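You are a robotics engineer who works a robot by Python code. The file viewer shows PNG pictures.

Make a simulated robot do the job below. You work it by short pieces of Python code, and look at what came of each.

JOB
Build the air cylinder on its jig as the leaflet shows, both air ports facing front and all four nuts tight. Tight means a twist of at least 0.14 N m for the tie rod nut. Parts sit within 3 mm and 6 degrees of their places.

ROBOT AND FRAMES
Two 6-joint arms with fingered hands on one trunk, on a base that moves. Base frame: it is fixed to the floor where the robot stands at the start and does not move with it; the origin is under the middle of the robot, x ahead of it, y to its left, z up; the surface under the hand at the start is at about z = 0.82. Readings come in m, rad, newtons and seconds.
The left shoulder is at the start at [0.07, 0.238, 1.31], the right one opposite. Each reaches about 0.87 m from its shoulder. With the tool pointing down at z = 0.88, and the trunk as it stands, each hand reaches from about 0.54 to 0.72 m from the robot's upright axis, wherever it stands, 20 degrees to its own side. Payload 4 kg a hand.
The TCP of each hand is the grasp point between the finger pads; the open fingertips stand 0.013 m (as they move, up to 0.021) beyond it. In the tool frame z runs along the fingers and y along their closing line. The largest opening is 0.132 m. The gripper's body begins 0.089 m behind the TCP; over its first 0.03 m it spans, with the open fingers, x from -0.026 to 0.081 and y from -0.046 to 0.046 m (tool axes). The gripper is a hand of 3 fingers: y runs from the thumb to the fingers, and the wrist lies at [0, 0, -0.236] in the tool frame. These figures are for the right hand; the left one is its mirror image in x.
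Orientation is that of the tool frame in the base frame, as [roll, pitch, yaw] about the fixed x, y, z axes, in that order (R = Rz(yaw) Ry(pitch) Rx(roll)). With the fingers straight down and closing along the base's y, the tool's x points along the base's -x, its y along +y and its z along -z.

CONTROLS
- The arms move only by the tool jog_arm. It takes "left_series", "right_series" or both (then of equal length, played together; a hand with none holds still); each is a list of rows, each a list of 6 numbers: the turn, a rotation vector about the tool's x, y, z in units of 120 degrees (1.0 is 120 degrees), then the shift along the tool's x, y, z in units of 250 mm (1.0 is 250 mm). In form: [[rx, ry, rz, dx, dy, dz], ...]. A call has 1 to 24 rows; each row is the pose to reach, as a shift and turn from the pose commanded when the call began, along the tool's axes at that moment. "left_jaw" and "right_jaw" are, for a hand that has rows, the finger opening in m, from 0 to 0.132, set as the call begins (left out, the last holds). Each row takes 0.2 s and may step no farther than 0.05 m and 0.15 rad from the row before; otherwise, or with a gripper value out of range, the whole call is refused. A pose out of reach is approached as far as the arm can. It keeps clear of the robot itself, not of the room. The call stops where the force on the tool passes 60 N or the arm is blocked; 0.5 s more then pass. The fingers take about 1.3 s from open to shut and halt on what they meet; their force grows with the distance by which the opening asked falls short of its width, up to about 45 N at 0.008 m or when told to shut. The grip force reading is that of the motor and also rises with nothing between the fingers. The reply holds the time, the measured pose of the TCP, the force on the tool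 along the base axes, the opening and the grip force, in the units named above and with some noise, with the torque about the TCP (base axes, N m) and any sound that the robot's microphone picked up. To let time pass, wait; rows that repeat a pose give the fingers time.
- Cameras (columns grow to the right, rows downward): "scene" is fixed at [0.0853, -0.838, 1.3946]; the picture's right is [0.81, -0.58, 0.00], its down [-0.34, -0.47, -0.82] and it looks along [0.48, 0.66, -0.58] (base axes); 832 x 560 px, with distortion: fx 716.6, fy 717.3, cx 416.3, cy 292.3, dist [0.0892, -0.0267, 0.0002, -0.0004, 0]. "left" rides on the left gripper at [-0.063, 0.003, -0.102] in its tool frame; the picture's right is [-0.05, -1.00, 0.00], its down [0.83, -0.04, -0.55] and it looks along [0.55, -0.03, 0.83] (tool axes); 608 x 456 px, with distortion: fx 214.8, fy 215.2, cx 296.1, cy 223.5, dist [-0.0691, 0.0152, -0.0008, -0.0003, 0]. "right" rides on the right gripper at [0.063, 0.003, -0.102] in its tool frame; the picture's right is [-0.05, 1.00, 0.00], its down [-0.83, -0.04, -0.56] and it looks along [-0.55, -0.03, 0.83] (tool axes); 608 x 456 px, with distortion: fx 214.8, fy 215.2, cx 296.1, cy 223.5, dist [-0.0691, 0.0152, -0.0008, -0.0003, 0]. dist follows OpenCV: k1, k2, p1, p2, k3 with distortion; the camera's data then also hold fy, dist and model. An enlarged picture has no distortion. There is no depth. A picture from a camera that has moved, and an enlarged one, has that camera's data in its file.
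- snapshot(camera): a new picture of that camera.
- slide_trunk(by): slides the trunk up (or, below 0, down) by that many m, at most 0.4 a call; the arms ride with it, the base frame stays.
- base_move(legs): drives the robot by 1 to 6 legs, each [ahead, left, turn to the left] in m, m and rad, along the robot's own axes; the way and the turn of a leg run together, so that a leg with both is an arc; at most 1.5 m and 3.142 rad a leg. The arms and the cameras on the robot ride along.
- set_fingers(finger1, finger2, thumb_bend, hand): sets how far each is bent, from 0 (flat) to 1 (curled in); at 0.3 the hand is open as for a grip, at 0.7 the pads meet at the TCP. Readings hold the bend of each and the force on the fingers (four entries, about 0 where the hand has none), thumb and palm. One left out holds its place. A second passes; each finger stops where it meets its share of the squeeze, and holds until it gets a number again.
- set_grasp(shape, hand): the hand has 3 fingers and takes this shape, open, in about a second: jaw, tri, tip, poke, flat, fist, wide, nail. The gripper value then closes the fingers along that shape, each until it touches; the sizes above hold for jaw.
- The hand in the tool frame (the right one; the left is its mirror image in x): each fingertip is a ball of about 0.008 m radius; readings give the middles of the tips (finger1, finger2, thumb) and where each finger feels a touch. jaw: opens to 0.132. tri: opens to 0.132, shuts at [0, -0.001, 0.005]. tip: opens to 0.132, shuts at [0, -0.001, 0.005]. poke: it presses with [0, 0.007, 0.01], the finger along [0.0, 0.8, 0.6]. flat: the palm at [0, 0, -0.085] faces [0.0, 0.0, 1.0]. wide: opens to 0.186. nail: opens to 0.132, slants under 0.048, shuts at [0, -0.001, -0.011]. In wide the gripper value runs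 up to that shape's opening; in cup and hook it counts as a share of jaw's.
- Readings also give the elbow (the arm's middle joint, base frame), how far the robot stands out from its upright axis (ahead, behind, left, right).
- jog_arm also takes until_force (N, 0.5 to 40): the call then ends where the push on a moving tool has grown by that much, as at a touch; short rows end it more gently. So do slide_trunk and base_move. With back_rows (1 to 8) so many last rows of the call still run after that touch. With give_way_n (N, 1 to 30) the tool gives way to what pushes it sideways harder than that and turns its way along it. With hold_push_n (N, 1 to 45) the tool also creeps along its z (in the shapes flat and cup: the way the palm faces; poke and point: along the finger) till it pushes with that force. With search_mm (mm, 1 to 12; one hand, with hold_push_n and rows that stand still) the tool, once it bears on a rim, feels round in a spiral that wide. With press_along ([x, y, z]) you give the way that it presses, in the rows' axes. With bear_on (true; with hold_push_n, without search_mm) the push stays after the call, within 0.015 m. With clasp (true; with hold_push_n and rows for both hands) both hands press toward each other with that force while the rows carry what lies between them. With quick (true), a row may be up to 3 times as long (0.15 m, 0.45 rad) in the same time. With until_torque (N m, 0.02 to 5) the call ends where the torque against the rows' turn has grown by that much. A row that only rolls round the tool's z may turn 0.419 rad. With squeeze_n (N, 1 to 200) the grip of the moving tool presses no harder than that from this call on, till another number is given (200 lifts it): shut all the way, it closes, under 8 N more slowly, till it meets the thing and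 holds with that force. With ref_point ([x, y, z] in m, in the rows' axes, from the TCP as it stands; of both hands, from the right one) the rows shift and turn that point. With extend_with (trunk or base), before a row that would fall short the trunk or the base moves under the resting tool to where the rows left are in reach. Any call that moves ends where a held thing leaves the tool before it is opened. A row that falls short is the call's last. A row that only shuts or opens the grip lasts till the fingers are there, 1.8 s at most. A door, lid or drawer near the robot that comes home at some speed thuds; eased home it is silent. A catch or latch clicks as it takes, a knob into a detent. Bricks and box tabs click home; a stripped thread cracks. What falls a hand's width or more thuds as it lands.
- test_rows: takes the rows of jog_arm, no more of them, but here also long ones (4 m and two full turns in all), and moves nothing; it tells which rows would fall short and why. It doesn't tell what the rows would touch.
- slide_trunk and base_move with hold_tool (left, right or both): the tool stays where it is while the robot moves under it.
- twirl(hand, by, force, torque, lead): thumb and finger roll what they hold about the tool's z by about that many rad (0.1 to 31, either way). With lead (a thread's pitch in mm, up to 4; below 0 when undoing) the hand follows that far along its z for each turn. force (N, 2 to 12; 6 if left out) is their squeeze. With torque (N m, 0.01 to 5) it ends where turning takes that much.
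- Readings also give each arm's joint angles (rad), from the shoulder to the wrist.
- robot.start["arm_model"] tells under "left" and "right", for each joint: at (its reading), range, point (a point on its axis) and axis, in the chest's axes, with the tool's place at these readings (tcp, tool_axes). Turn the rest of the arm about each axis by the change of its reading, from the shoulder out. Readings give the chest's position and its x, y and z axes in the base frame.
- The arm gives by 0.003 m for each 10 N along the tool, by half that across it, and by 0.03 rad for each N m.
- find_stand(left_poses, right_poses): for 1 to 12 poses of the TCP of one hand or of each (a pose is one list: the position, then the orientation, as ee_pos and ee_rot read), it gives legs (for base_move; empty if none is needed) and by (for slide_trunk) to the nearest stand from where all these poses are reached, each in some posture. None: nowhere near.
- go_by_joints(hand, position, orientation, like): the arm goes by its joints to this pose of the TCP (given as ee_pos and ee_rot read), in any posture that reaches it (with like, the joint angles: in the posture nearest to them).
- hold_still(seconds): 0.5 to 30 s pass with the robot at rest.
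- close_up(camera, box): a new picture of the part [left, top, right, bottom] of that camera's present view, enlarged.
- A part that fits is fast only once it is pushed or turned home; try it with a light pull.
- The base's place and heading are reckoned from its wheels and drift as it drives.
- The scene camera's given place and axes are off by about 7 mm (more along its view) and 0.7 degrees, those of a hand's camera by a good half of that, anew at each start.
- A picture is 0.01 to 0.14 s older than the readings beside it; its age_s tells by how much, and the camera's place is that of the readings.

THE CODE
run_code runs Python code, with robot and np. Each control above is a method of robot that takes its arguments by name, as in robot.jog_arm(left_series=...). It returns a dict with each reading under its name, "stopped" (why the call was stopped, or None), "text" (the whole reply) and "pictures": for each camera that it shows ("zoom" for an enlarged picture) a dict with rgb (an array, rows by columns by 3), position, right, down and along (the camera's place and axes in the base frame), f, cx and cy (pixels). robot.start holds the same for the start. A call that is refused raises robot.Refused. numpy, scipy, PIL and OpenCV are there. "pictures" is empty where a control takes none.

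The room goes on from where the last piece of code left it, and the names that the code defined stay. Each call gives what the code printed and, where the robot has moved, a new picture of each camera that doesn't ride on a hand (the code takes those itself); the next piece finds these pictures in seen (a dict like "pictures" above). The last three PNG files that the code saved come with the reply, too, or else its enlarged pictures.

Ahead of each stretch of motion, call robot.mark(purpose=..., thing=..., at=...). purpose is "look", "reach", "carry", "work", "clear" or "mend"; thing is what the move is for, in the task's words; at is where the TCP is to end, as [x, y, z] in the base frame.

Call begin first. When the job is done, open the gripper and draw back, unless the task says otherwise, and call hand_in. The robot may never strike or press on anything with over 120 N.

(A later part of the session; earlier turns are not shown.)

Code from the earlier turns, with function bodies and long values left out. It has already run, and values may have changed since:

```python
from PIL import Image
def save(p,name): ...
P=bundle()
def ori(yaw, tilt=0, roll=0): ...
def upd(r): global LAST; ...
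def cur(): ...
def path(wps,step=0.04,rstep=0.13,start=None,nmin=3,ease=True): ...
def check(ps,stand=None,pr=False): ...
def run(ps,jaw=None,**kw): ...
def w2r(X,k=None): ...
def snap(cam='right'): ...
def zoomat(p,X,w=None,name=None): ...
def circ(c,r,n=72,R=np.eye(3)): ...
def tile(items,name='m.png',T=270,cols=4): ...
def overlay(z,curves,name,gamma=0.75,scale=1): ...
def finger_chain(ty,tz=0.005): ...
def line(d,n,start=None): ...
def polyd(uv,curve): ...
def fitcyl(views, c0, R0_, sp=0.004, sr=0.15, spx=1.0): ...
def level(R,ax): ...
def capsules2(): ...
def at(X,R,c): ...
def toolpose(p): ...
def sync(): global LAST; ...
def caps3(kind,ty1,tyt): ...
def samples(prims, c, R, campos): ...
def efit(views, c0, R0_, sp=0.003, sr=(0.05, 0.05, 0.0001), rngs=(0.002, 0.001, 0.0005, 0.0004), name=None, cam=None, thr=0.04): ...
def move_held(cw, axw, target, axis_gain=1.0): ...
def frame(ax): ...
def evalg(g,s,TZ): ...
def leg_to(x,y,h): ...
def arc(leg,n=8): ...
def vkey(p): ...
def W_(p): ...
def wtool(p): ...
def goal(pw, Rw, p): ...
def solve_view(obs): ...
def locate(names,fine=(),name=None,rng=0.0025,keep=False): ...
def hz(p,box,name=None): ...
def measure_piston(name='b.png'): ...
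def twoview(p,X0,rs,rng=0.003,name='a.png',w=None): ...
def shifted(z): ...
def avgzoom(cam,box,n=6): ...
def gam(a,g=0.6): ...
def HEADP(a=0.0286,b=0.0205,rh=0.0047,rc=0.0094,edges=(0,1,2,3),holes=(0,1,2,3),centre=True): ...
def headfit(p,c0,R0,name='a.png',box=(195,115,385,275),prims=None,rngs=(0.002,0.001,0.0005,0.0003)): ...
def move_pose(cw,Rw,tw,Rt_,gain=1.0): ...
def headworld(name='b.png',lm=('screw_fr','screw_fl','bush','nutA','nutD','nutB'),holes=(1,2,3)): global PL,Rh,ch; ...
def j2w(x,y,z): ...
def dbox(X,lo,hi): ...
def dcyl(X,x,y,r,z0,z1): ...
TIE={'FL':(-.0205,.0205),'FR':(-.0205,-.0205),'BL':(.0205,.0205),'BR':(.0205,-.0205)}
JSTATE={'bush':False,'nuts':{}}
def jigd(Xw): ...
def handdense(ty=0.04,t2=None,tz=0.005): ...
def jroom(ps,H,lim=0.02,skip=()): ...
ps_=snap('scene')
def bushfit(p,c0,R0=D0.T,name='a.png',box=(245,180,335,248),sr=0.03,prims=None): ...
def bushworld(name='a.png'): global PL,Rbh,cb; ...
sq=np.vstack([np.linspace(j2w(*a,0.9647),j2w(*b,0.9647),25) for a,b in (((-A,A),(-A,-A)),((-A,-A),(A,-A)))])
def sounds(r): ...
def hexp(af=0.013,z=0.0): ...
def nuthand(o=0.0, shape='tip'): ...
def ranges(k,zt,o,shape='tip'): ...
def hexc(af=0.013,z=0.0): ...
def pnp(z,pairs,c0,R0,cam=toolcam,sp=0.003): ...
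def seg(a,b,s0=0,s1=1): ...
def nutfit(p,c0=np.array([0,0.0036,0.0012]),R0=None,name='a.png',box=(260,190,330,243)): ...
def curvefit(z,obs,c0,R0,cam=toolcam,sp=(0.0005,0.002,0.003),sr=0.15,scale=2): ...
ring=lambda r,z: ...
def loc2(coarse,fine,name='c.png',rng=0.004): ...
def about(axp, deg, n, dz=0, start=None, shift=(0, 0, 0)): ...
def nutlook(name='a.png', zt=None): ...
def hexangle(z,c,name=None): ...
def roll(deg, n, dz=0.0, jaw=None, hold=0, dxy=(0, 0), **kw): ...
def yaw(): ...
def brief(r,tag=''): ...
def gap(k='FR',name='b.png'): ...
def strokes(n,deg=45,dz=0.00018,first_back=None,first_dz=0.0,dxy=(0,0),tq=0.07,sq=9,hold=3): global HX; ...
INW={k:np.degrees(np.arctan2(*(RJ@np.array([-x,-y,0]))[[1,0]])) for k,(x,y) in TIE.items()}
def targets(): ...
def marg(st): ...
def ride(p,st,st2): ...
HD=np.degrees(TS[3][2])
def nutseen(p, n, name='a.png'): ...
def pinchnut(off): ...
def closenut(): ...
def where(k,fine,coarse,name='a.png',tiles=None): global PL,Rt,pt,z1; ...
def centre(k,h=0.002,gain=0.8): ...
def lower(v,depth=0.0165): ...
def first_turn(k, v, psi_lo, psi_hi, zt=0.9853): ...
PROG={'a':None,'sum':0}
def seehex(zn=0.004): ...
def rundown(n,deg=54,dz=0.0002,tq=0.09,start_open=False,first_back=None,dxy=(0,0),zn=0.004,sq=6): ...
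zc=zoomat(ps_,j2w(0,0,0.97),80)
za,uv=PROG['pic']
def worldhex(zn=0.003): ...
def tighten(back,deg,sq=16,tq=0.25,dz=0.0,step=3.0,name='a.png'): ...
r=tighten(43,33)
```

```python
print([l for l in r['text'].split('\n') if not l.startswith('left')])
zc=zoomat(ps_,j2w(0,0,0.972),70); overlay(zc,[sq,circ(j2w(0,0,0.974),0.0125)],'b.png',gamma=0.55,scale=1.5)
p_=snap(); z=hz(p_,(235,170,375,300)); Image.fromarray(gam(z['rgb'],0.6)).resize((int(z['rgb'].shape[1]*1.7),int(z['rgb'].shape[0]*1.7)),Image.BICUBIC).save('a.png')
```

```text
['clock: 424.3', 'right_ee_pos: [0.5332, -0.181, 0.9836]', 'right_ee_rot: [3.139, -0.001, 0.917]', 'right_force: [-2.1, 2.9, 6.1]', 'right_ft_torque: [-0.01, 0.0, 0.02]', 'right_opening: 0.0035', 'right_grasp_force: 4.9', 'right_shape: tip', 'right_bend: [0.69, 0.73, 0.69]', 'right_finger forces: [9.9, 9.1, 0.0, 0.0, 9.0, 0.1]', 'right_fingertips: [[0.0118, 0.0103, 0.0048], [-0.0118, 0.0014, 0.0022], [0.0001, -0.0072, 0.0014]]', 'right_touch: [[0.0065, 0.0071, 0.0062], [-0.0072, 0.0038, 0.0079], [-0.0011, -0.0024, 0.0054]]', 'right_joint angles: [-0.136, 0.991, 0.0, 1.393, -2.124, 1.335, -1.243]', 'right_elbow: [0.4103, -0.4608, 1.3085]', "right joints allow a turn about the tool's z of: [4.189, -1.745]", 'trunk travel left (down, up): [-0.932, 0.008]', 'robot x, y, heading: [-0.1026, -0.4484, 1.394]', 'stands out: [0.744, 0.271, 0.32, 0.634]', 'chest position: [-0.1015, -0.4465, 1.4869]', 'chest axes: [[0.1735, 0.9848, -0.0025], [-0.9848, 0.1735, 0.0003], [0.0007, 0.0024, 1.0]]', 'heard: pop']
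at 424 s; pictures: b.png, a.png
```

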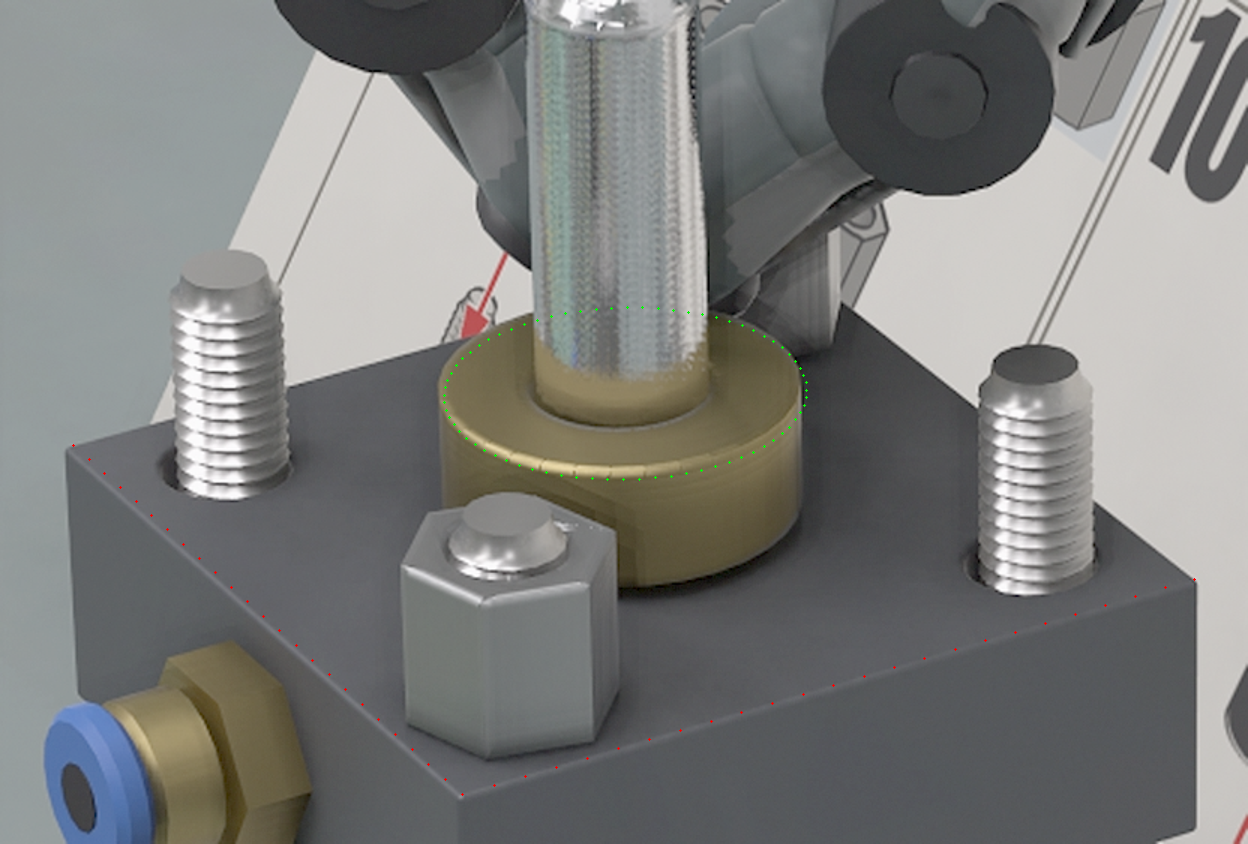

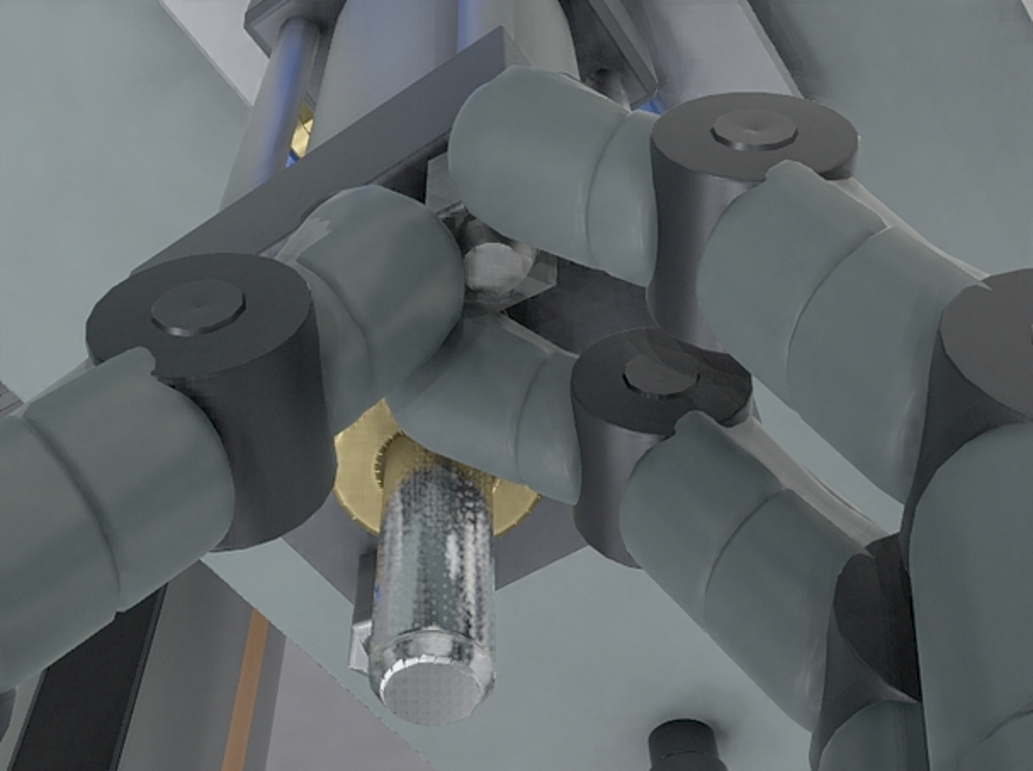

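```python
JSTATE['nuts']={'FR':0.9775,'BL':0.9775}
def pinchhand(o=0.0,side=-1):
    # two-point pinch: thumb and the finger at x=side*0.012; frame of the nut's axis, z=0 at the tip centres
    S=[]; tz=0.005
    for x,sg,ty in ((side*0.012,1,0.0122+o),(-side*0.012,1,0.009+o*1.8),(0,-1,0.0122+o)):
        c=[np.array([x-side*0.006,sg*p[0],p[1]-tz]) for p in finger_chain(ty,tz)]
        for (a,b,r) in ((c[0],c[1],0.0105),(c[1],c[2],0.009),(c[2],c[3],0.0085)):
            for s in np.linspace(0,1,10): S.append(np.r_[a+(b-a)*s,r])
        for dx in (-.003,.003): S.append(np.r_[c[2]+[dx,0,0],0.0085])
    return np.array(S)
JS=dict(JSTATE['nuts']); JSTATE['nuts']={k:0.9775 for k in TIE}
for zt in (0.979,0.9755):
  for o in (0,0.004):
    H=pinchhand(o); c=j2w(*TIE['FR'],zt); out=[]
    for d in range(-40,85,8):
        X=H[:,:3]@ori(INW['FR']+d).T+c; D=jigd(X); [D.pop(k) for k in ('FR','nFR','cap')]
        k=min(D,key=lambda k:(D[k]-H[:,3]).min()); out.append('%d:%.0f%s'%(d,(D[k]-H[:,3]).min()*1e3,k[0]))
    print(zt,o,' '.join(out))
JSTATE['nuts']=JS
p0,R0=cur(); Rr=ori(264.6-HD); RODP=j2w(0,0,0)
def rodpose(z,dx=0,dy=0): return at(w2r(j2w(0,0,z)),Rr,np.array([dx,0.003+dy,0]))
ps1=path([(p0+[0,0,0.008],ori(240)),(p0+[-0.002,0.001,0.017],ori(250))],step=0.008)
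ps2=path([rodpose(1.003,-0.021,-0.008),rodpose(1.002,-0.008,-0.002),rodpose(0.998,0,-0.002)],step=0.012,start=ps1[-1])
print(jroom(ps1,handdense(0.0145),0.006,skip=('BL','nBL','cap')),jroom(ps2,handdense(0.023),0.008),len(ps2),check(ps2))
```

```text
0.979 0 -40:-2f -32:-1f -24:0f -16:2f -8:4f 0:6f 8:7f 16:8p 24:8p 32:8p 40:8p 48:7f 56:5r 64:1r 72:-2r 80:-6r
0.979 0.004 -40:-3f -32:-1f -24:1f -16:3f -8:5f 0:8p 8:8p 16:8p 24:8p 32:8p 40:8f 48:6f 56:3f 64:1f 72:-2r 80:-6r
0.9755 0 -40:-4f -32:-2f -24:-0f -16:1f -8:3f 0:4p 8:4p 16:4p 24:4p 32:5p 40:5p 48:6f 56:4f 64:1r 72:-2r 80:-6r
0.9755 0.004 -40:-5f -32:-2f -24:-0f -16:2f -8:4p 0:4p 8:4p 16:4p 24:4p 32:4p 40:5p 48:5n 56:2f 64:-0f 72:-2f 80:-6r
{'flange': (0.0045, 0)} {'BL': (0.0056, 5), 'BR': (0.0056, 5), 'nBL': (0.0073, 5)} 6 [0.65, 0.65, 0.65, 0.7, 0.73, 0.74]
at 424 s; pictures: none, as the robot has not moved
```

```python
robot.mark(purpose='mend',thing='brass bushing',at=[float(x) for x in rodpose(0.987)[0]])
p0,R0=cur()
r=run([(p0,R0)]+path([(p0+[0,0,0.010],ori(240)),(p0+[-0.002,0.001,0.020],ori(250))],step=0.008,ease=False),jaw=0.013,squeeze_n=3); brief(r,'up')
ps2=path([rodpose(1.003,-0.021,-0.008),rodpose(1.002,-0.008,-0.002),rodpose(0.995,0,-0.002)],step=0.012)
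print(jroom(ps2,handdense(0.021),0.008))
r=run(ps2,jaw=0.026,until_force=4); brief(r,'rod')
PL=loc2(['screw_fl','knob'],['FL'],name=None); pt,Rt=wtool(PL); print(np.round(Rt.T@(j2w(0,0,0.975)-pt)*1e3,1),pt)
hz(PL,(225,150,365,255),'a.png'); zc=zoomat(ps_,j2w(0,0,0.975),80,'b.png')
```

```text
up t 427.1 yaw 250 z 0.9998 F [1.2, -0.8, -0.7] Tz -0.02 op 0.0131 ff [0.0, 0.0, 0.0]  
{'rod': (0.0065, 4), 'BL': (0.0028, 6), 'BR': (0.0028, 6), 'nBL': (0.0043, 6)}
rod t 429.2 yaw 264 z 0.9944 F [-0.1, -0.8, -0.8] Tz 0.04 op 0.0272 ff [0.1, 0.0, 0.1]  
view [ 0.5 -0.4  0.6  0.2 -2.  -1.4] {'screw_fl': 0.8, 'knob': 0.5, 'FL': 0.2}
[-0.7  0.7 20.3] [ 0.5157 -0.1897  0.9953]
at 429 s; pictures: scene, a.png, b.png
```

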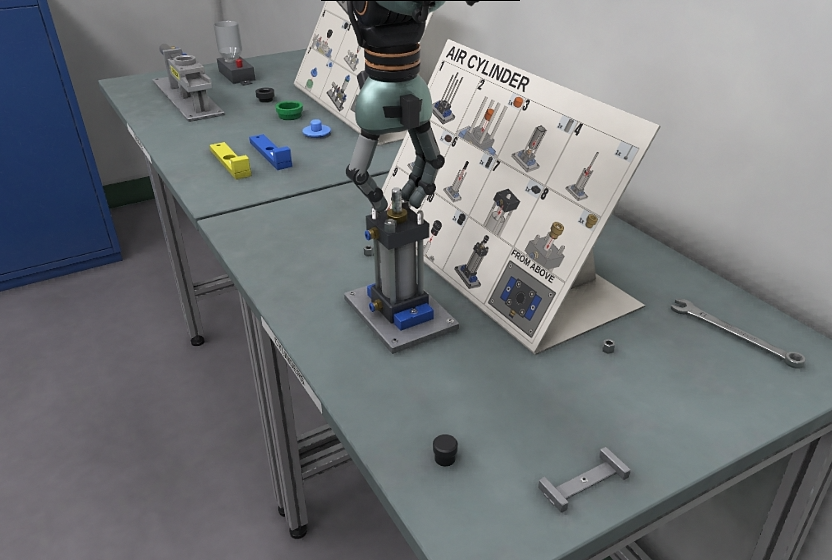

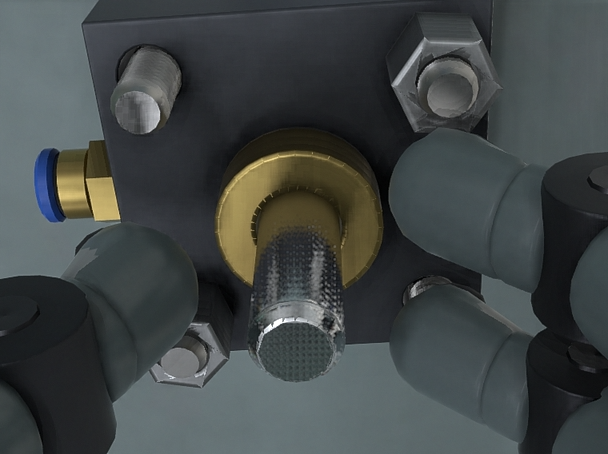

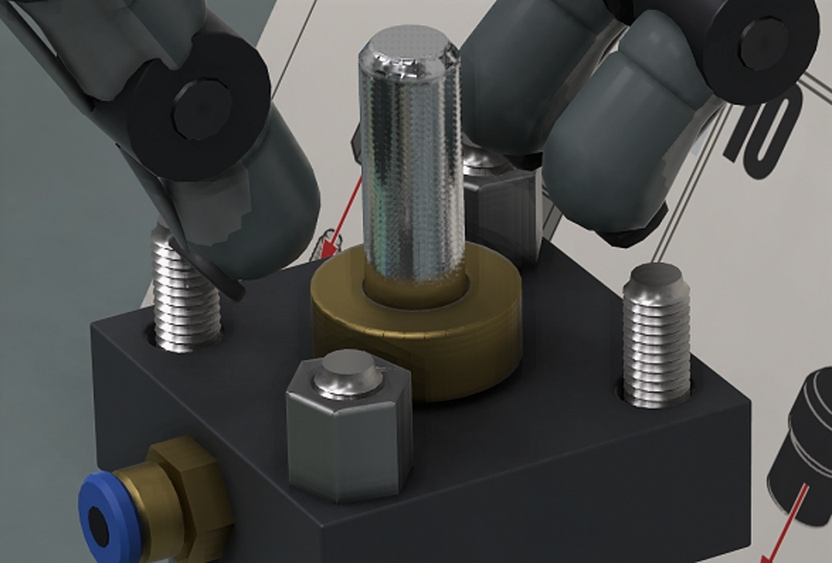

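```python
p,R=cur(); d=R@np.array([-0.0006,-0.0022,0]); 
r=run([(p+d*0.5+[0,0,-0.0005],R),(p+d+[0,0,-0.001],R)]+[(p+d+[0,0,-0.0015],R)]*5,jaw=0.003,squeeze_n=3); brief(r,'close'); print(r['right_fingertips'])
r=run(line([0,0,-0.019],11),until_force=24); brief(r,'press'); print(sounds(r))
zc=zoomat(ps_,j2w(0,0,0.972),70); overlay(zc,[sq,circ(j2w(0,0,0.974),0.0125)],'b.png',gamma=0.55,scale=1.5)
```

```text
close t 431.1 yaw 264 z 0.9927 F [-0.3, -0.2, -0.1] Tz 0.0 op 0.0053 ff [0.9, 0.8, 1.3]  
[[0.0125, 0.0077, 0.0048], [-0.0114, 0.0093, 0.0055], [0.0007, -0.0114, 0.0041]]
press t 434.0 yaw 264 z 0.9865 F [-0.3, -1.1, 5.5] Tz -0.02 op 0.0064 ff [3.5, 3.3, 2.9] snap stopped in row 11 (right hand): the force on the tool changed by as much as was asked; the
['right_touch: [[0.0073, 0.0045, 0.0113], [-0.0082, 0.0042, 0.0095], [-0.0015, -0.0045, 0.0044]]', 'heard: snap']
at 434 s; pictures: scene, b.png
```

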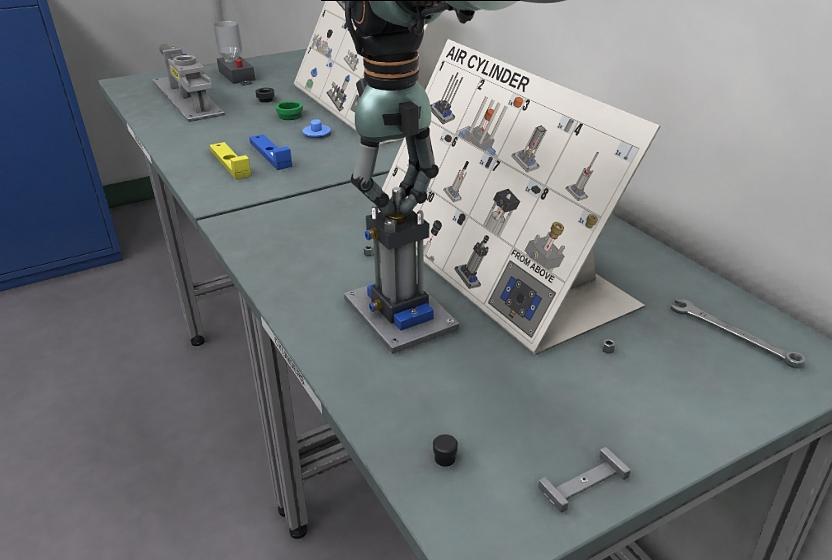

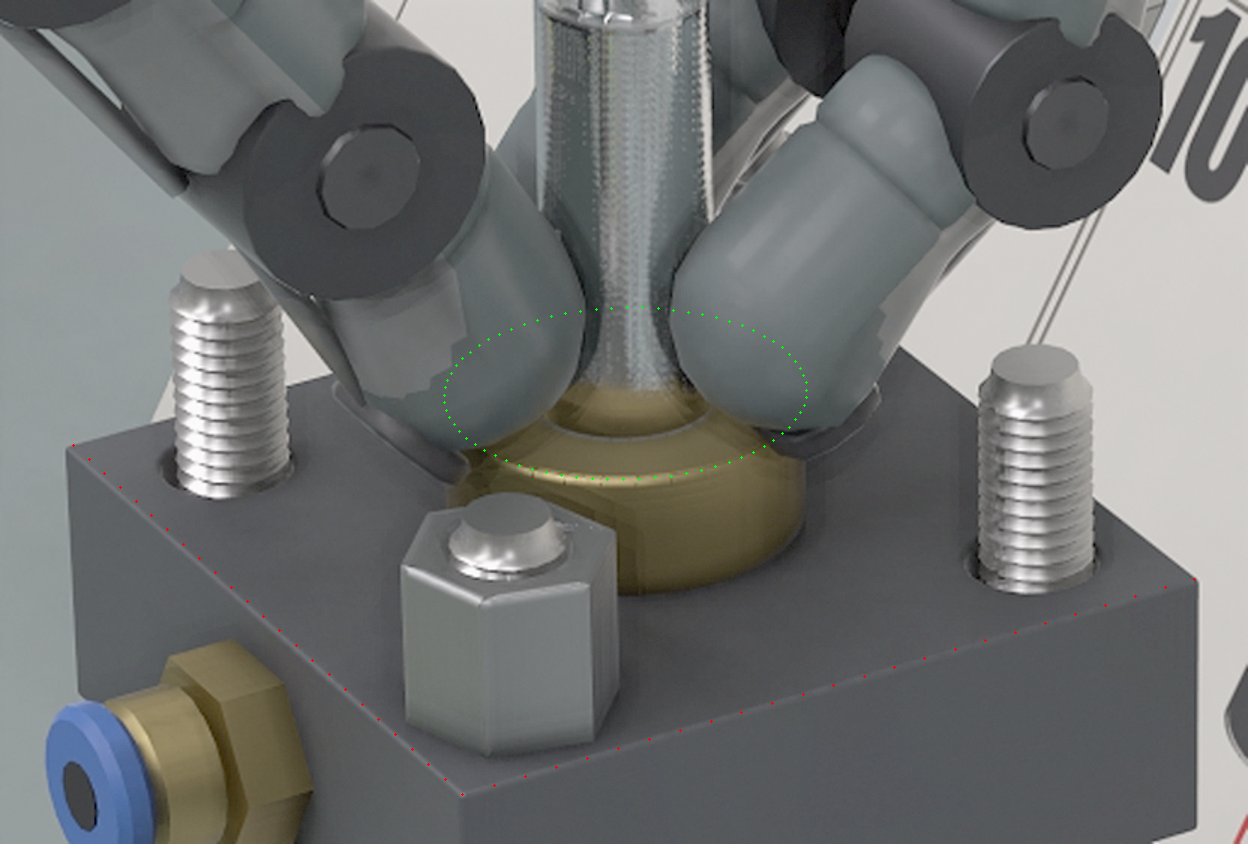

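```python
PX=np.array([-0.006,-0.0003,0.005])
def pinchpose(k,psi,ztcp,side=-1):
    R=ori(psi-HD); return at(w2r(np.r_[P[k][:2],ztcp-0.005]),R,PX*[-side,1,1])
robot.mark(purpose='clear',thing='brass bushing',at=[float(x) for x in rodpose(1.0)[0]])
p0,R0=cur()
r=run([(p0+[0,0,0.003],R0),(p0+[0,0,0.007],R0)]); brief(r,'unload')
g=pinchpose('BL',254,0.992)
robot.mark(purpose='reach',thing='tie rod nut',at=[float(x) for x in g[0]-[0,0,0.012]])
ps=path([rodpose(0.999,-0.001,-0.002),rodpose(1.002,-0.010,-0.003),rodpose(1.002,-0.019,-0.009),(g[0]+[0,0,0.007],g[1]),g],step=0.008)
print(len(ps),jroom(ps,handdense(0.018),0.006))
```

```text
unload t 435.4 yaw 264 z 0.9931 F [-1.2, -0.3, -0.1] Tz 0.0 op 0.0052 ff [0.4, 1.2, 2.1]  
9 {'rod': (0.0043, 2), 'BL': (0.0047, 0), 'BR': (0.0053, 0)}
at 435 s; pictures: scene
```

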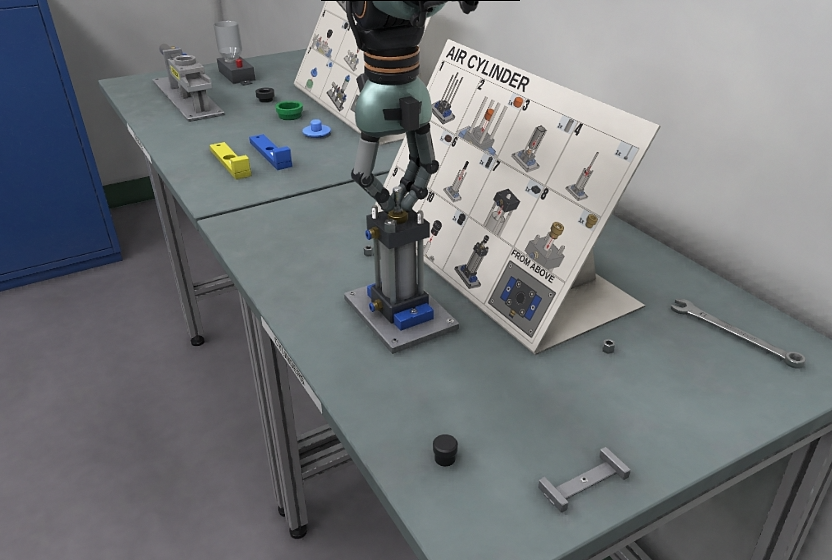

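```python
r=run([cur()]+ps,jaw=0.02,until_force=5); brief(r,'hover')
def rodtop(k,name='a.png',coarse=('screw_fl','knob'),fine=('FL','BR')):
    global PL,pt,Rt
    PL=loc2(coarse,tuple(fine)+(k,),name='c.png'); pt,Rt=wtool(PL); v=Rt.T@(P[k]-pt); print('rod top in tool',np.round(v*1e3,2),'tcp z %.4f'%pt[2])
    z=hz(PL,(240,175,345,255)); overlay(z,[circ(P[k],0.0029)],name,scale=1.3,gamma=0.6); return v
v=rodtop('BL',fine=('FL',))
```

```text
hover t 439.0 yaw 254 z 0.9914 F [-0.1, 0.5, -0.5] Tz -0.02 op 0.0197 ff [0.1, 0.1, 0.0]  
view [-0.4  0.   0.8  0.8 -0.3 -0.4] {'screw_fl': 0.9, 'knob': 0.9, 'FL': 3.9, 'BL': 0.7}
rod top in tool [-6.92 -2.24 10.87] tcp z 0.9907
at 439 s; pictures: scene, c.png, a.png
```

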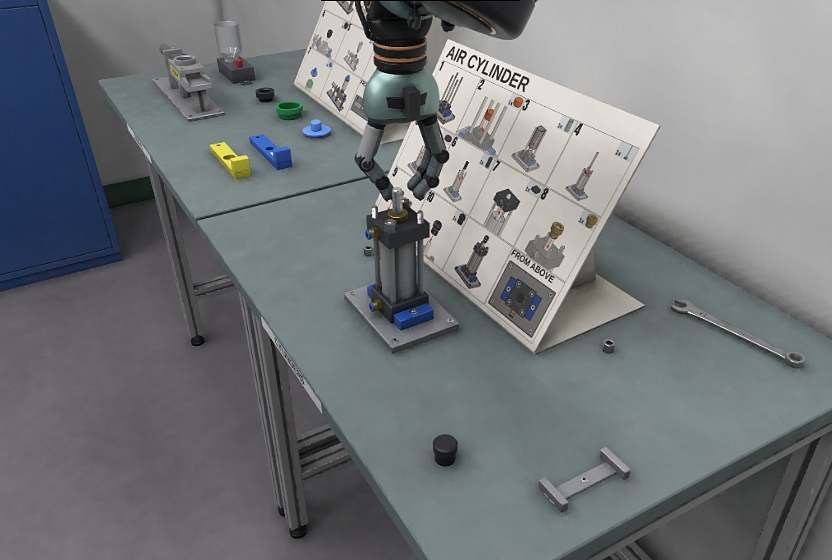

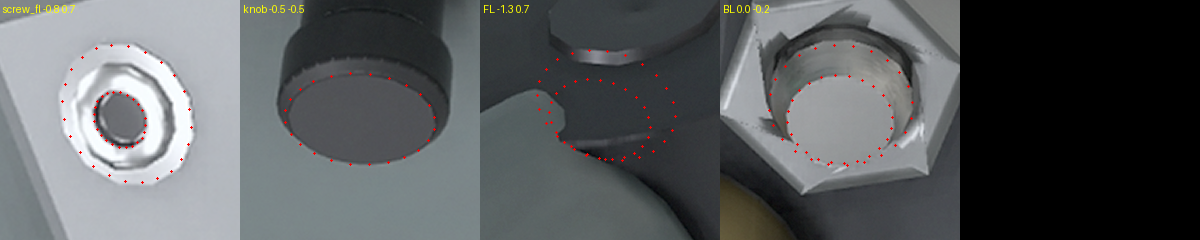

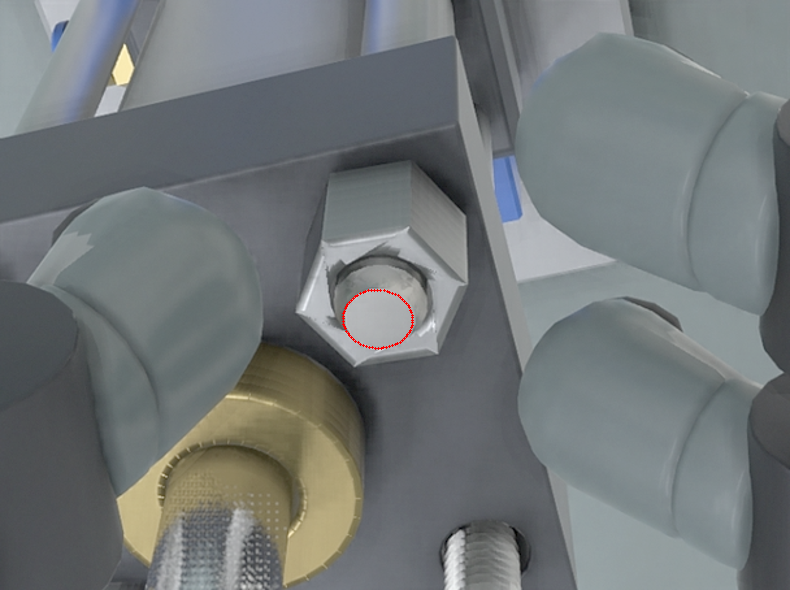

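```python
def settle(v,ztcp=0.9802,side=-1):
    p,R=cur(); e=v-PX*[-side,1,1]; d=R@np.array([e[0],e[1],0])*0.85; d[2]=0; h=pt[2]-ztcp
    r=run([(p+d*min(1,z/(0.5*h))+[0,0,-z],R) for z in h*np.array([.2,.45,.7,.88,1])],until_force=2.5); brief(r,'down'); print(sounds(r)); return r
def hex2(side=-1,zn=0.003):
    p_=snap(); z=hz(p_,(246,190,326,250) if side<0 else (246,165,326,225)); a,o,uv=hexangle(z,np.array([side*0.006,-0.0003,zn])); w=(a+yaw())%60
    return a,w,o/12,(z,uv.mean(0),uv,'a %.0f w %.0f'%(a,w))
r=settle(v); a,w,o,t0=hex2(); print(a,w,o)
r=upd(robot.jog_arm(right_series=[[0.]*6]*4,right_jaw=0.002,squeeze_n=12)); brief(r,'grip'); print(sounds(r),r['right_fingertips'],r['right_grasp_force'])
a,w,o,t1=hex2(); print(a,w,o); tile([t0,t1],'a.png',T=450,cols=2); hz(snap(),(240,175,345,255),'b.png')
```

```text
down t 440.5 yaw 254 z 0.9820 F [0.0, 0.1, 0.0] Tz 0.04 op 0.0197 ff [0.1, 0.0, 0.1]  
[]
-22.5 51.125076674310776 [0.3333 0.3333]
grip t 442.0 yaw 254 z 0.9806 F [-2.2, 0.6, -0.5] Tz 0.03 op 0.003 ff [0.1, 8.0, 10.0]  
['right_touch: [-, [-0.0088, 0.0062, 0.0061], [-0.0021, -0.0036, 0.0033]]'] [[0.0124, -0.0011, 0.0017], [-0.0119, 0.0129, 0.0068], [-0.0002, -0.0098, 0.0048]] 12.1
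-24.0 49.68237245382386 [1.     0.3333]
at 442 s; pictures: scene, a.png, b.png
```

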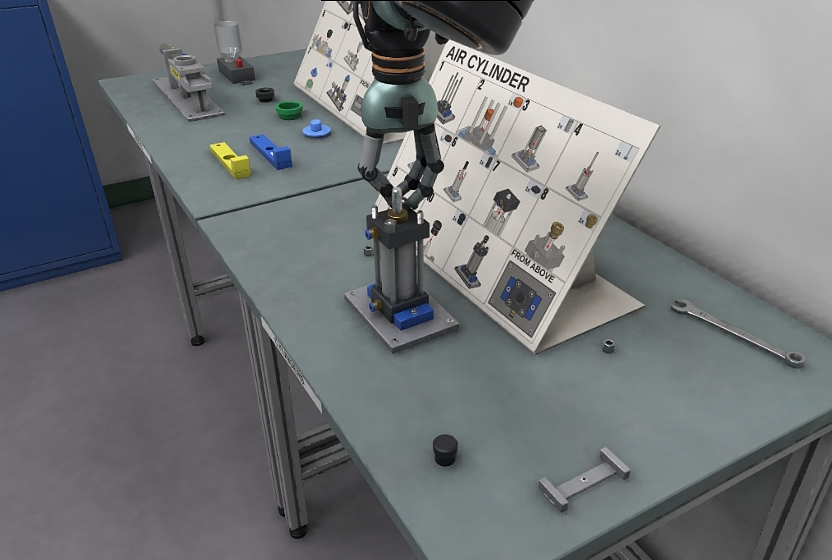

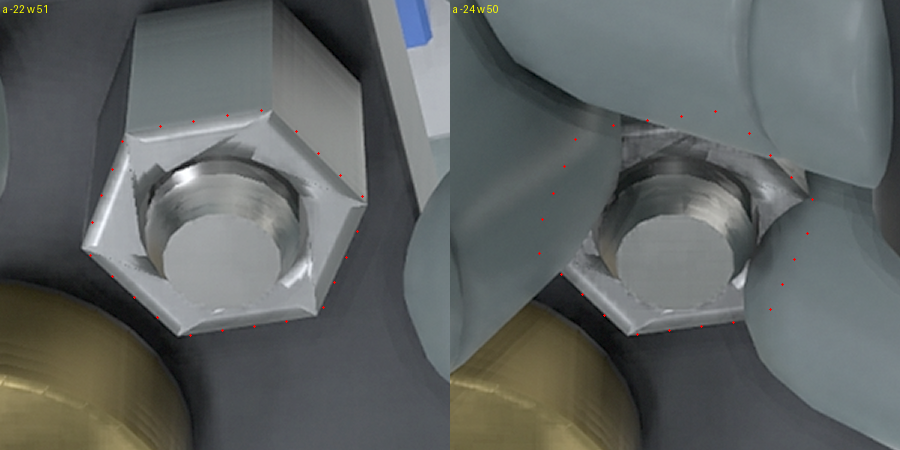

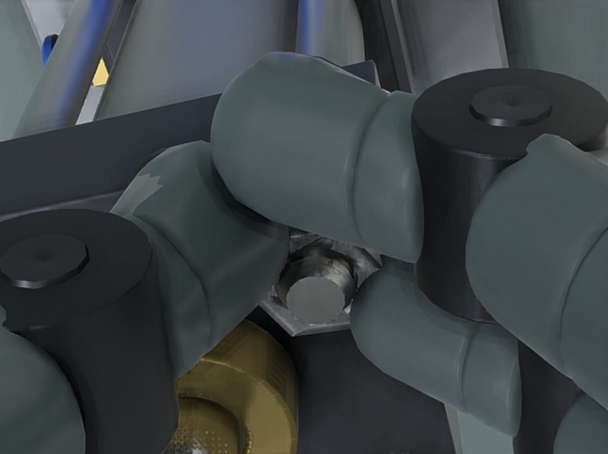

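```python
robot.mark(purpose='work',thing='tie rod nut',at=[float(x) for x in cur()[0]])
def roll2(deg,n,dz=0.0,jaw=None,hold=0,dxy=(0,0),side=-1,ref=None,**kw):
    rows=[[0.]*6]*hold+[[0,0,deg/120*(i+1)/n,dxy[0]/.25*(i+1)/n,dxy[1]/.25*(i+1)/n,dz/.25*(i+1)/n] for i in range(n)]
    a=dict(right_series=[[float(x) for x in r_] for r_ in rows],ref_point=ref or [side*0.0062,0.0004,0.005],**kw)
    if jaw is not None: a['right_jaw']=jaw
    return upd(robot.jog_arm(**a))
r=roll2(36,9,until_torque=0.25); brief(r,'turn'); print(sounds(r),r['right_fingertips'],r['right_ft_torque'])
a,w,o,t2=hex2(); print(a,w,o); tile([t1,t2],'a.png',T=450,cols=2); hz(snap(),(240,175,345,255),'b.png')
```

```text
turn t 444.2 yaw 218 z 0.9815 F [0.0, 3.1, 0.2] Tz 0.05 op 0.003 ff [0.0, 8.5, 10.7]  
['right_touch: [-, [-0.0107, 0.0068, 0.0058], [-0.0015, -0.0044, 0.0051]]'] [[0.0124, -0.0011, 0.0017], [-0.0119, 0.0129, 0.0068], [-0.0004, -0.0104, 0.0047]] [0.0, 0.01, 0.05]
24.0 1.586031360581984 [-1.8333  1.    ]
at 444 s; pictures: scene, a.png, b.png
```

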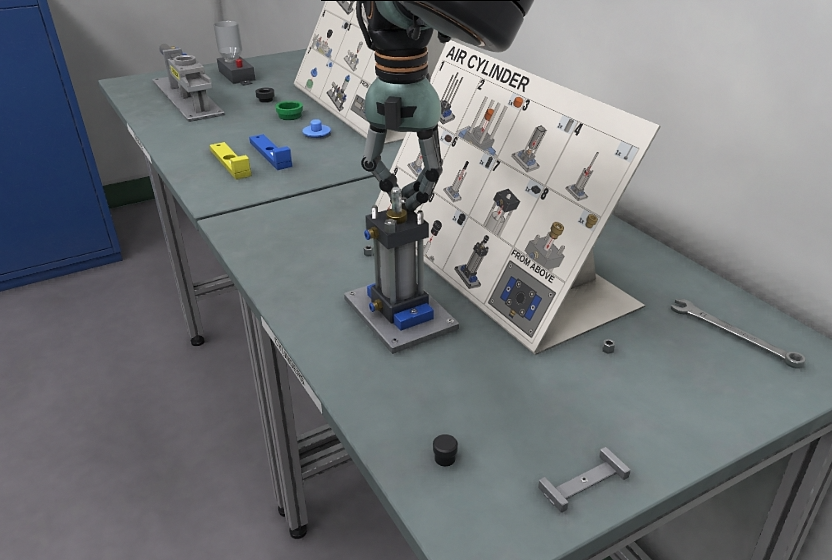

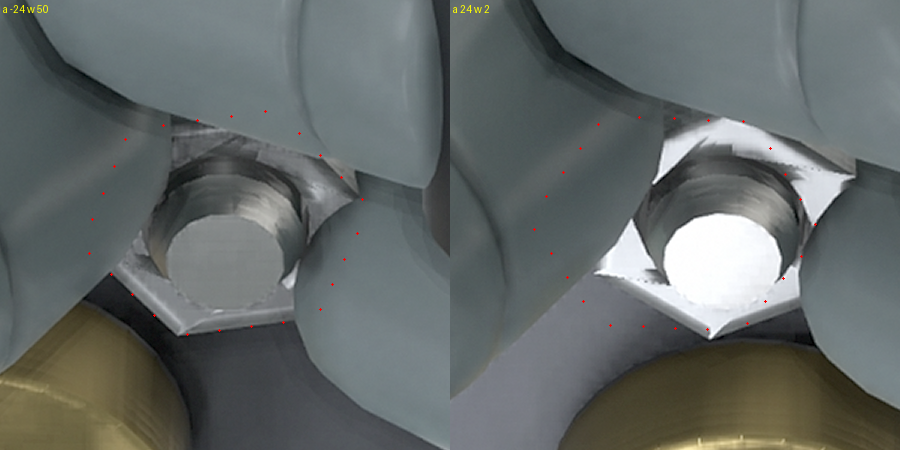

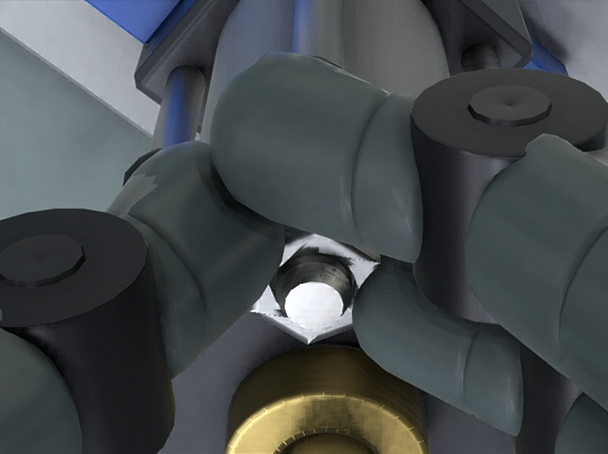

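```python
def hexcorner(name='a.png',extra=()):
    p_=snap(); z=hz(p_,(252,200,316,248)); c=np.array([-0.0062,0.0004,0.0035]); 
    im=Image.fromarray(gam(z['rgb'],0.6)); im.save(name); return z
r=roll2(0,4,dz=0.0009,squeeze_n=24); brief(r,'squeeze'); print(sounds(r),r['right_fingertips'],r['right_ft_torque'],r['right_grasp_force'],r.get('right_mean force'),[k for k in r if 'mean' in k])
z=hexcorner()
```

```text
squeeze t 445.1 yaw 218 z 0.9816 F [0.6, 3.4, 2.9] Tz 0.08 op 0.003 ff [0.0, 15.6, 20.2]  
['right_touch: [-, [-0.0111, 0.0076, 0.0055], [-0.0017, -0.0058, 0.0038]]'] [[0.0117, -0.003, 0.0002], [-0.0119, 0.0129, 0.0068], [-0.0002, -0.0092, 0.0031]] [-0.02, 0.0, 0.08] 24.3 None []
at 445 s; pictures: scene, a.png
```

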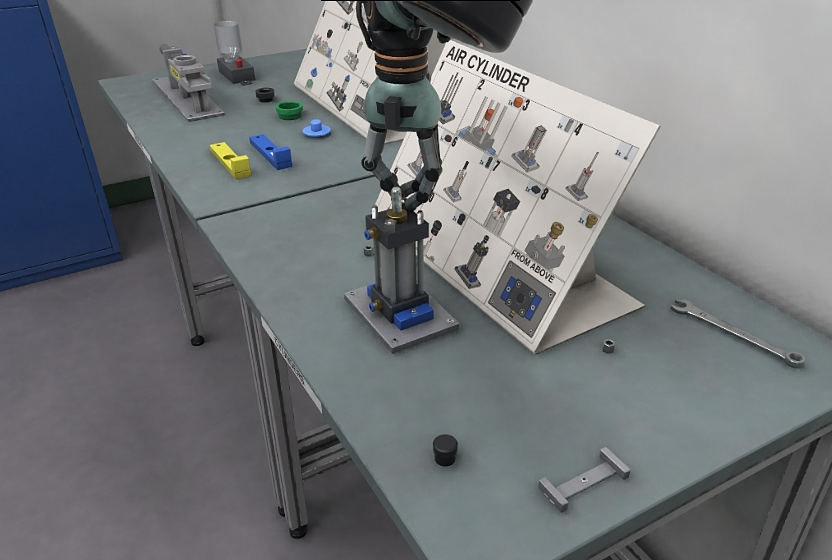

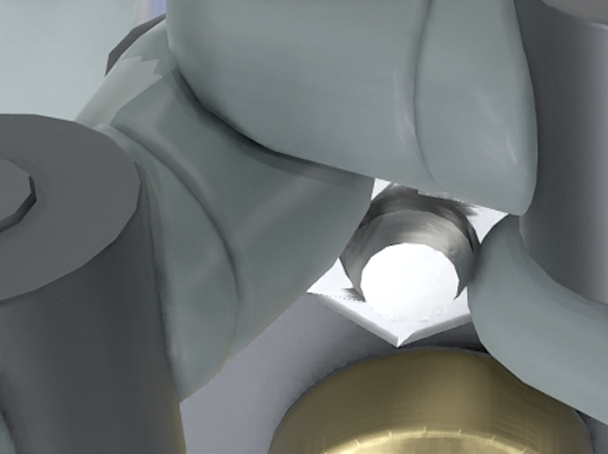

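```python
def tq(r,side=-1):
    p,R=cur(); rr=R@np.array([side*0.0062,0.0004,0.005]); F=np.array(r['right_force']); return r['right_ft_torque'][2]-np.cross(rr,F)[2]
r=roll2(-24,2,jaw=0.018,hold=1); brief(r,'back'); a,w,o,t0=hex2(); print(a,w,o)
r=upd(robot.jog_arm(right_series=[[0.]*6]*4,right_jaw=0.0,squeeze_n=24)); brief(r,'grip'); print(sounds(r),r['right_fingertips'],'tq %.3f'%tq(r))
ims=[hexcorner()]
for i in range(3):
    r=roll2(7,2,until_torque=0.2); brief(r,'turn'); print('   ',sounds(r),r['right_fingertips'][1:],'tq %.3f'%tq(r)); ims.append(hexcorner())
    if r['stopped'] or tq(r)>0.22: break
M=Image.new('RGB',(350*len(ims),300))
for i,z in enumerate(ims): M.paste(Image.fromarray(gam(z['rgb'],0.6)).crop((230,110,580,410)),(350*i,0))
M.save('a.png'); tile([t0],'b.png',T=400,cols=1)
```

```text
back t 447.1 yaw 242 z 0.9796 F [0.2, 1.5, 0.0] Tz -0.05 op 0.0175 ff [0.0, 0.0, 1.0]  
24.0 25.53566719705043 [1.     1.6667]
grip t 448.6 yaw 242 z 0.9779 F [1.3, 8.1, 1.1] Tz 0.08 op 0.0027 ff [0.1, 13.8, 22.9]  
['right_touch: [-, [-0.0123, 0.0112, 0.0083], [-0.0006, -0.0014, 0.0036]]'] [[0.0128, -0.0022, 0.0001], [-0.0116, 0.0145, 0.0058], [0.0, -0.0069, 0.0029]] tq 0.094
turn t 449.4 yaw 235 z 0.9793 F [2.8, 9.1, 0.0] Tz 0.1 op 0.0025 ff [0.0, 15.2, 20.5]  
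    ['right_touch: [-, [-0.0141, 0.0117, 0.0112], [-0.0017, -0.0026, 0.0031]]'] [[-0.0116, 0.0145, 0.0058], [0.0, -0.0069, 0.0029]] tq 0.115
turn t 450.4 yaw 227 z 0.9783 F [12.3, 2.9, 0.9] Tz 0.07 op 0.0 ff [0.1, 10.4, 0.0]  
    ['right_touch: [-, [-0.0117, 0.004, 0.0056], -]'] [[-0.0124, 0.01, 0.0052], [-0.0001, -0.0012, 0.0011]] tq 0.022
turn t 451.7 yaw 221 z 0.9790 F [12.4, 3.5, 0.1] Tz 0.04 op 0.0 ff [0.0, 11.2, 0.0]  
    ['right_touch: [-, [-0.0094, 0.0047, 0.0051], -]'] [[-0.0124, 0.01, 0.0052], [-0.0001, -0.0012, 0.0011]] tq 0.002
at 452 s; pictures: scene, a.png, b.png
```

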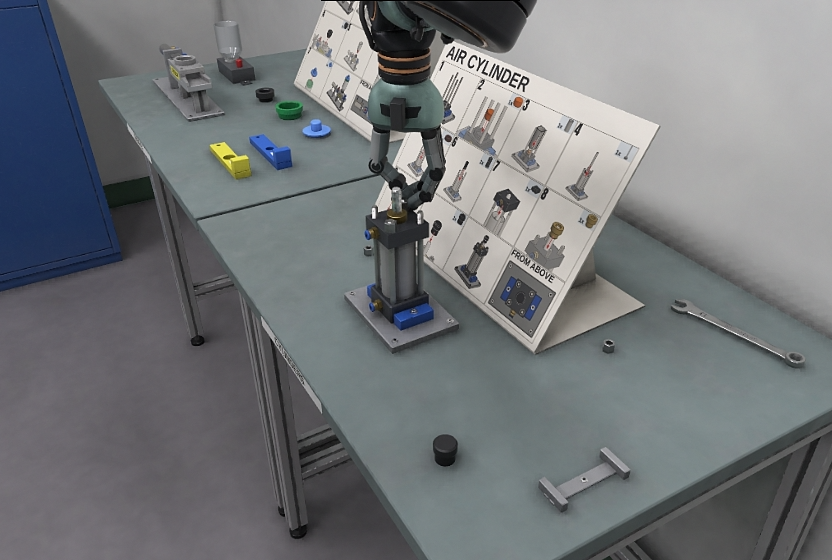

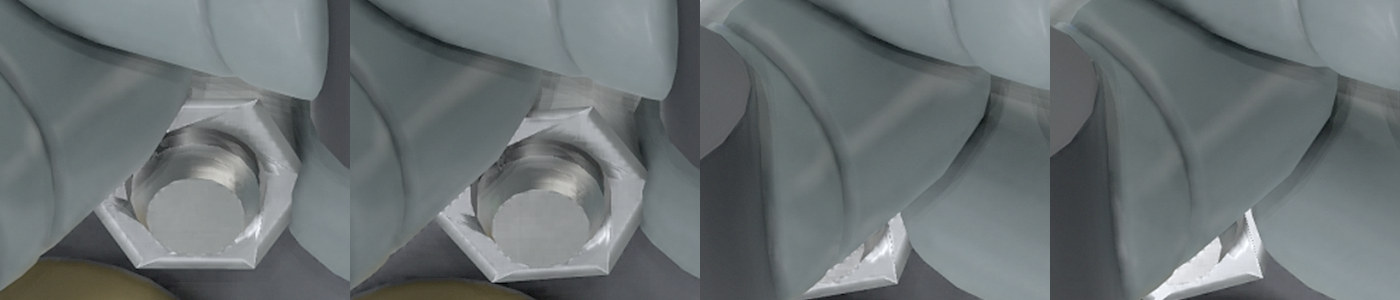

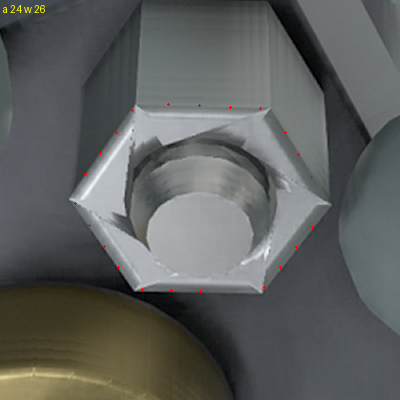

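```python
print([l for l in r['text'].split('\n') if l.startswith('right')])
zc=zoomat(ps_,j2w(0.01,0.01,0.975),75); overlay(zc,[sq,circ(j2w(0,0,0.974),0.0125),circ(P['BL'],0.0029)],'b.png',gamma=0.55,scale=1.4)
PL=loc2(['screw_fl','knob'],[],name=None); pt,Rt=wtool(PL); print(np.round(Rt.T@(P['BL']-pt)*1e3,1),pt)
z=hz(PL,(235,170,345,275)); overlay(z,[circ(P['BL'],0.0029),circ(j2w(0,0,0.974),0.0125)],'a.png',gamma=0.6,scale=1.6)
```

```text
['right_ee_pos: [0.5471, -0.1772, 0.979]', 'right_ee_rot: [3.139, -0.005, 0.707]', 'right_force: [12.4, 3.5, 0.1]', 'right_ft_torque: [0.09, -0.06, 0.04]', 'right_opening: 0.0', 'right_grasp_force: 23.8', 'right_shape: tip', 'right_bend: [0.74, 0.69, 0.72]', 'right_finger forces: [0.0, 11.2, 0.1, 0.0, 0.0, 0.1]', 'right_fingertips: [[0.012, 0.0008, 0.001], [-0.0124, 0.01, 0.0052], [-0.0001, -0.0012, 0.0011]]', 'right_touch: [-, [-0.0094, 0.0047, 0.0051], -]', 'right_joint angles: [-0.099, 0.977, 0.0, 1.342, -2.142, 1.339, -1.075]', 'right_elbow: [0.4069, -0.4537, 1.305]', "right joints allow a turn about the tool's z of: [4.014, -1.92]"]
view [ 0.3  0.8  0.3  1.4 -1.2 -0.4] {'screw_fl': 0.7, 'knob': 0.4}
[-12.7  -2.8  -1.9] [ 0.5504 -0.1656  0.9781]
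at 452 s; pictures: b.png, a.png
```

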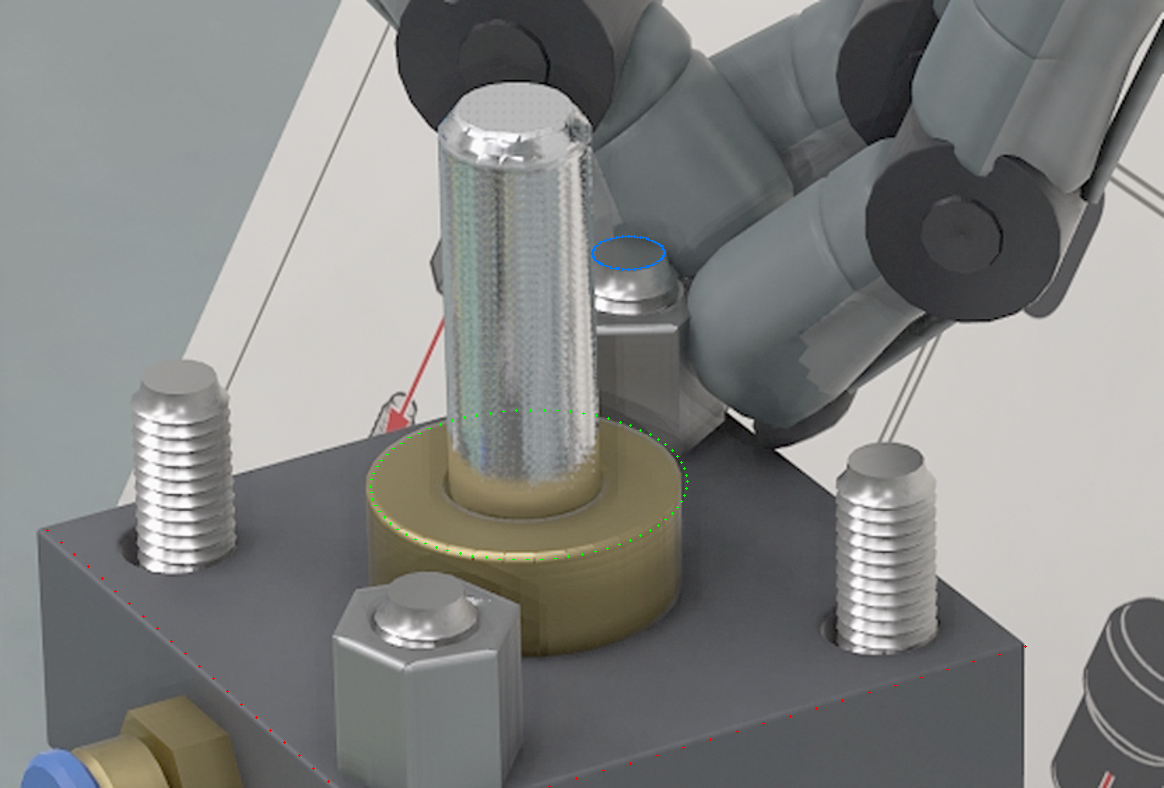

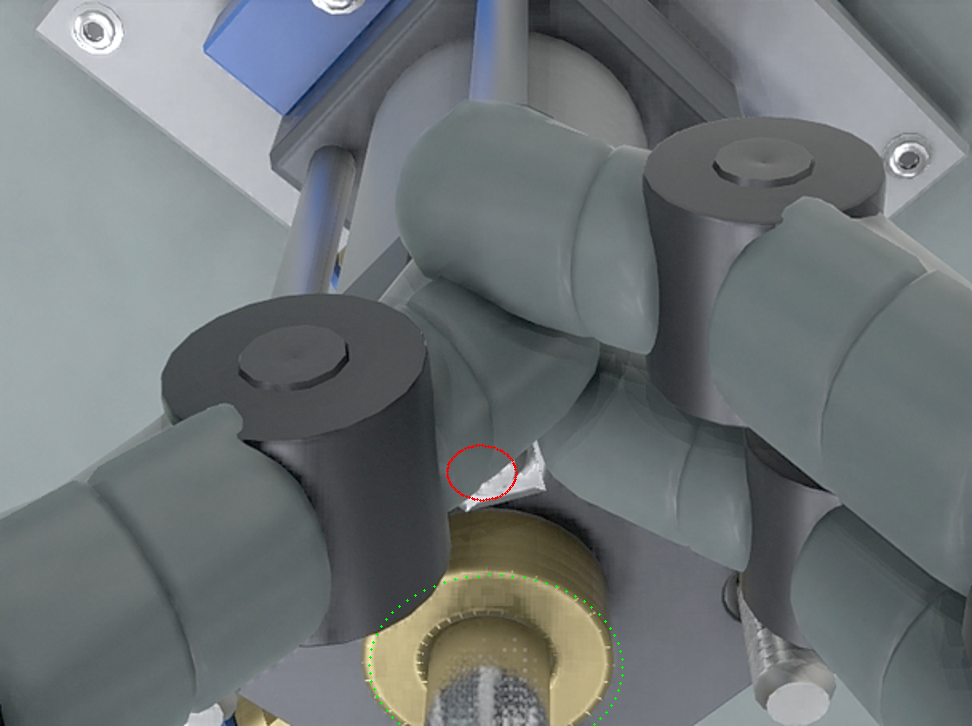

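```python
robot.mark(purpose='mend',thing='tie rod nut',at=[float(x) for x in pinchpose('BL',236,0.981)[0]])
r=roll2(-15,2,dz=-0.0022,jaw=0.018,hold=2); brief(r,'back'); print(sounds(r))
v=rodtop('BL',fine=()); a,w,o,t0=hex2(); print(a,w,o)
def nailgap(k,name='b.png',w=60):
    z=zoomat(ps_,np.r_[P[k][:2],0.972],w); Image.fromarray(gam(z['rgb'],0.55)).save(name)
nailgap('BL')
```

```text
back t 454.6 yaw 235 z 0.9825 F [-0.4, -0.1, -0.1] Tz -0.01 op 0.0179 ff [0.0, 0.0, 0.1]  
[]
view [ 0.4 -0.1  0.7 -0.  -2.4 -0.5] {'screw_fl': 0.9, 'knob': 0.3, 'BL': 0.2}
rod top in tool [-6.49  0.16  1.92] tcp z 0.9818
-28.5 26.84772300963749 [ 0.6667 -1.    ]
at 455 s; pictures: scene, c.png, a.png, b.png
```

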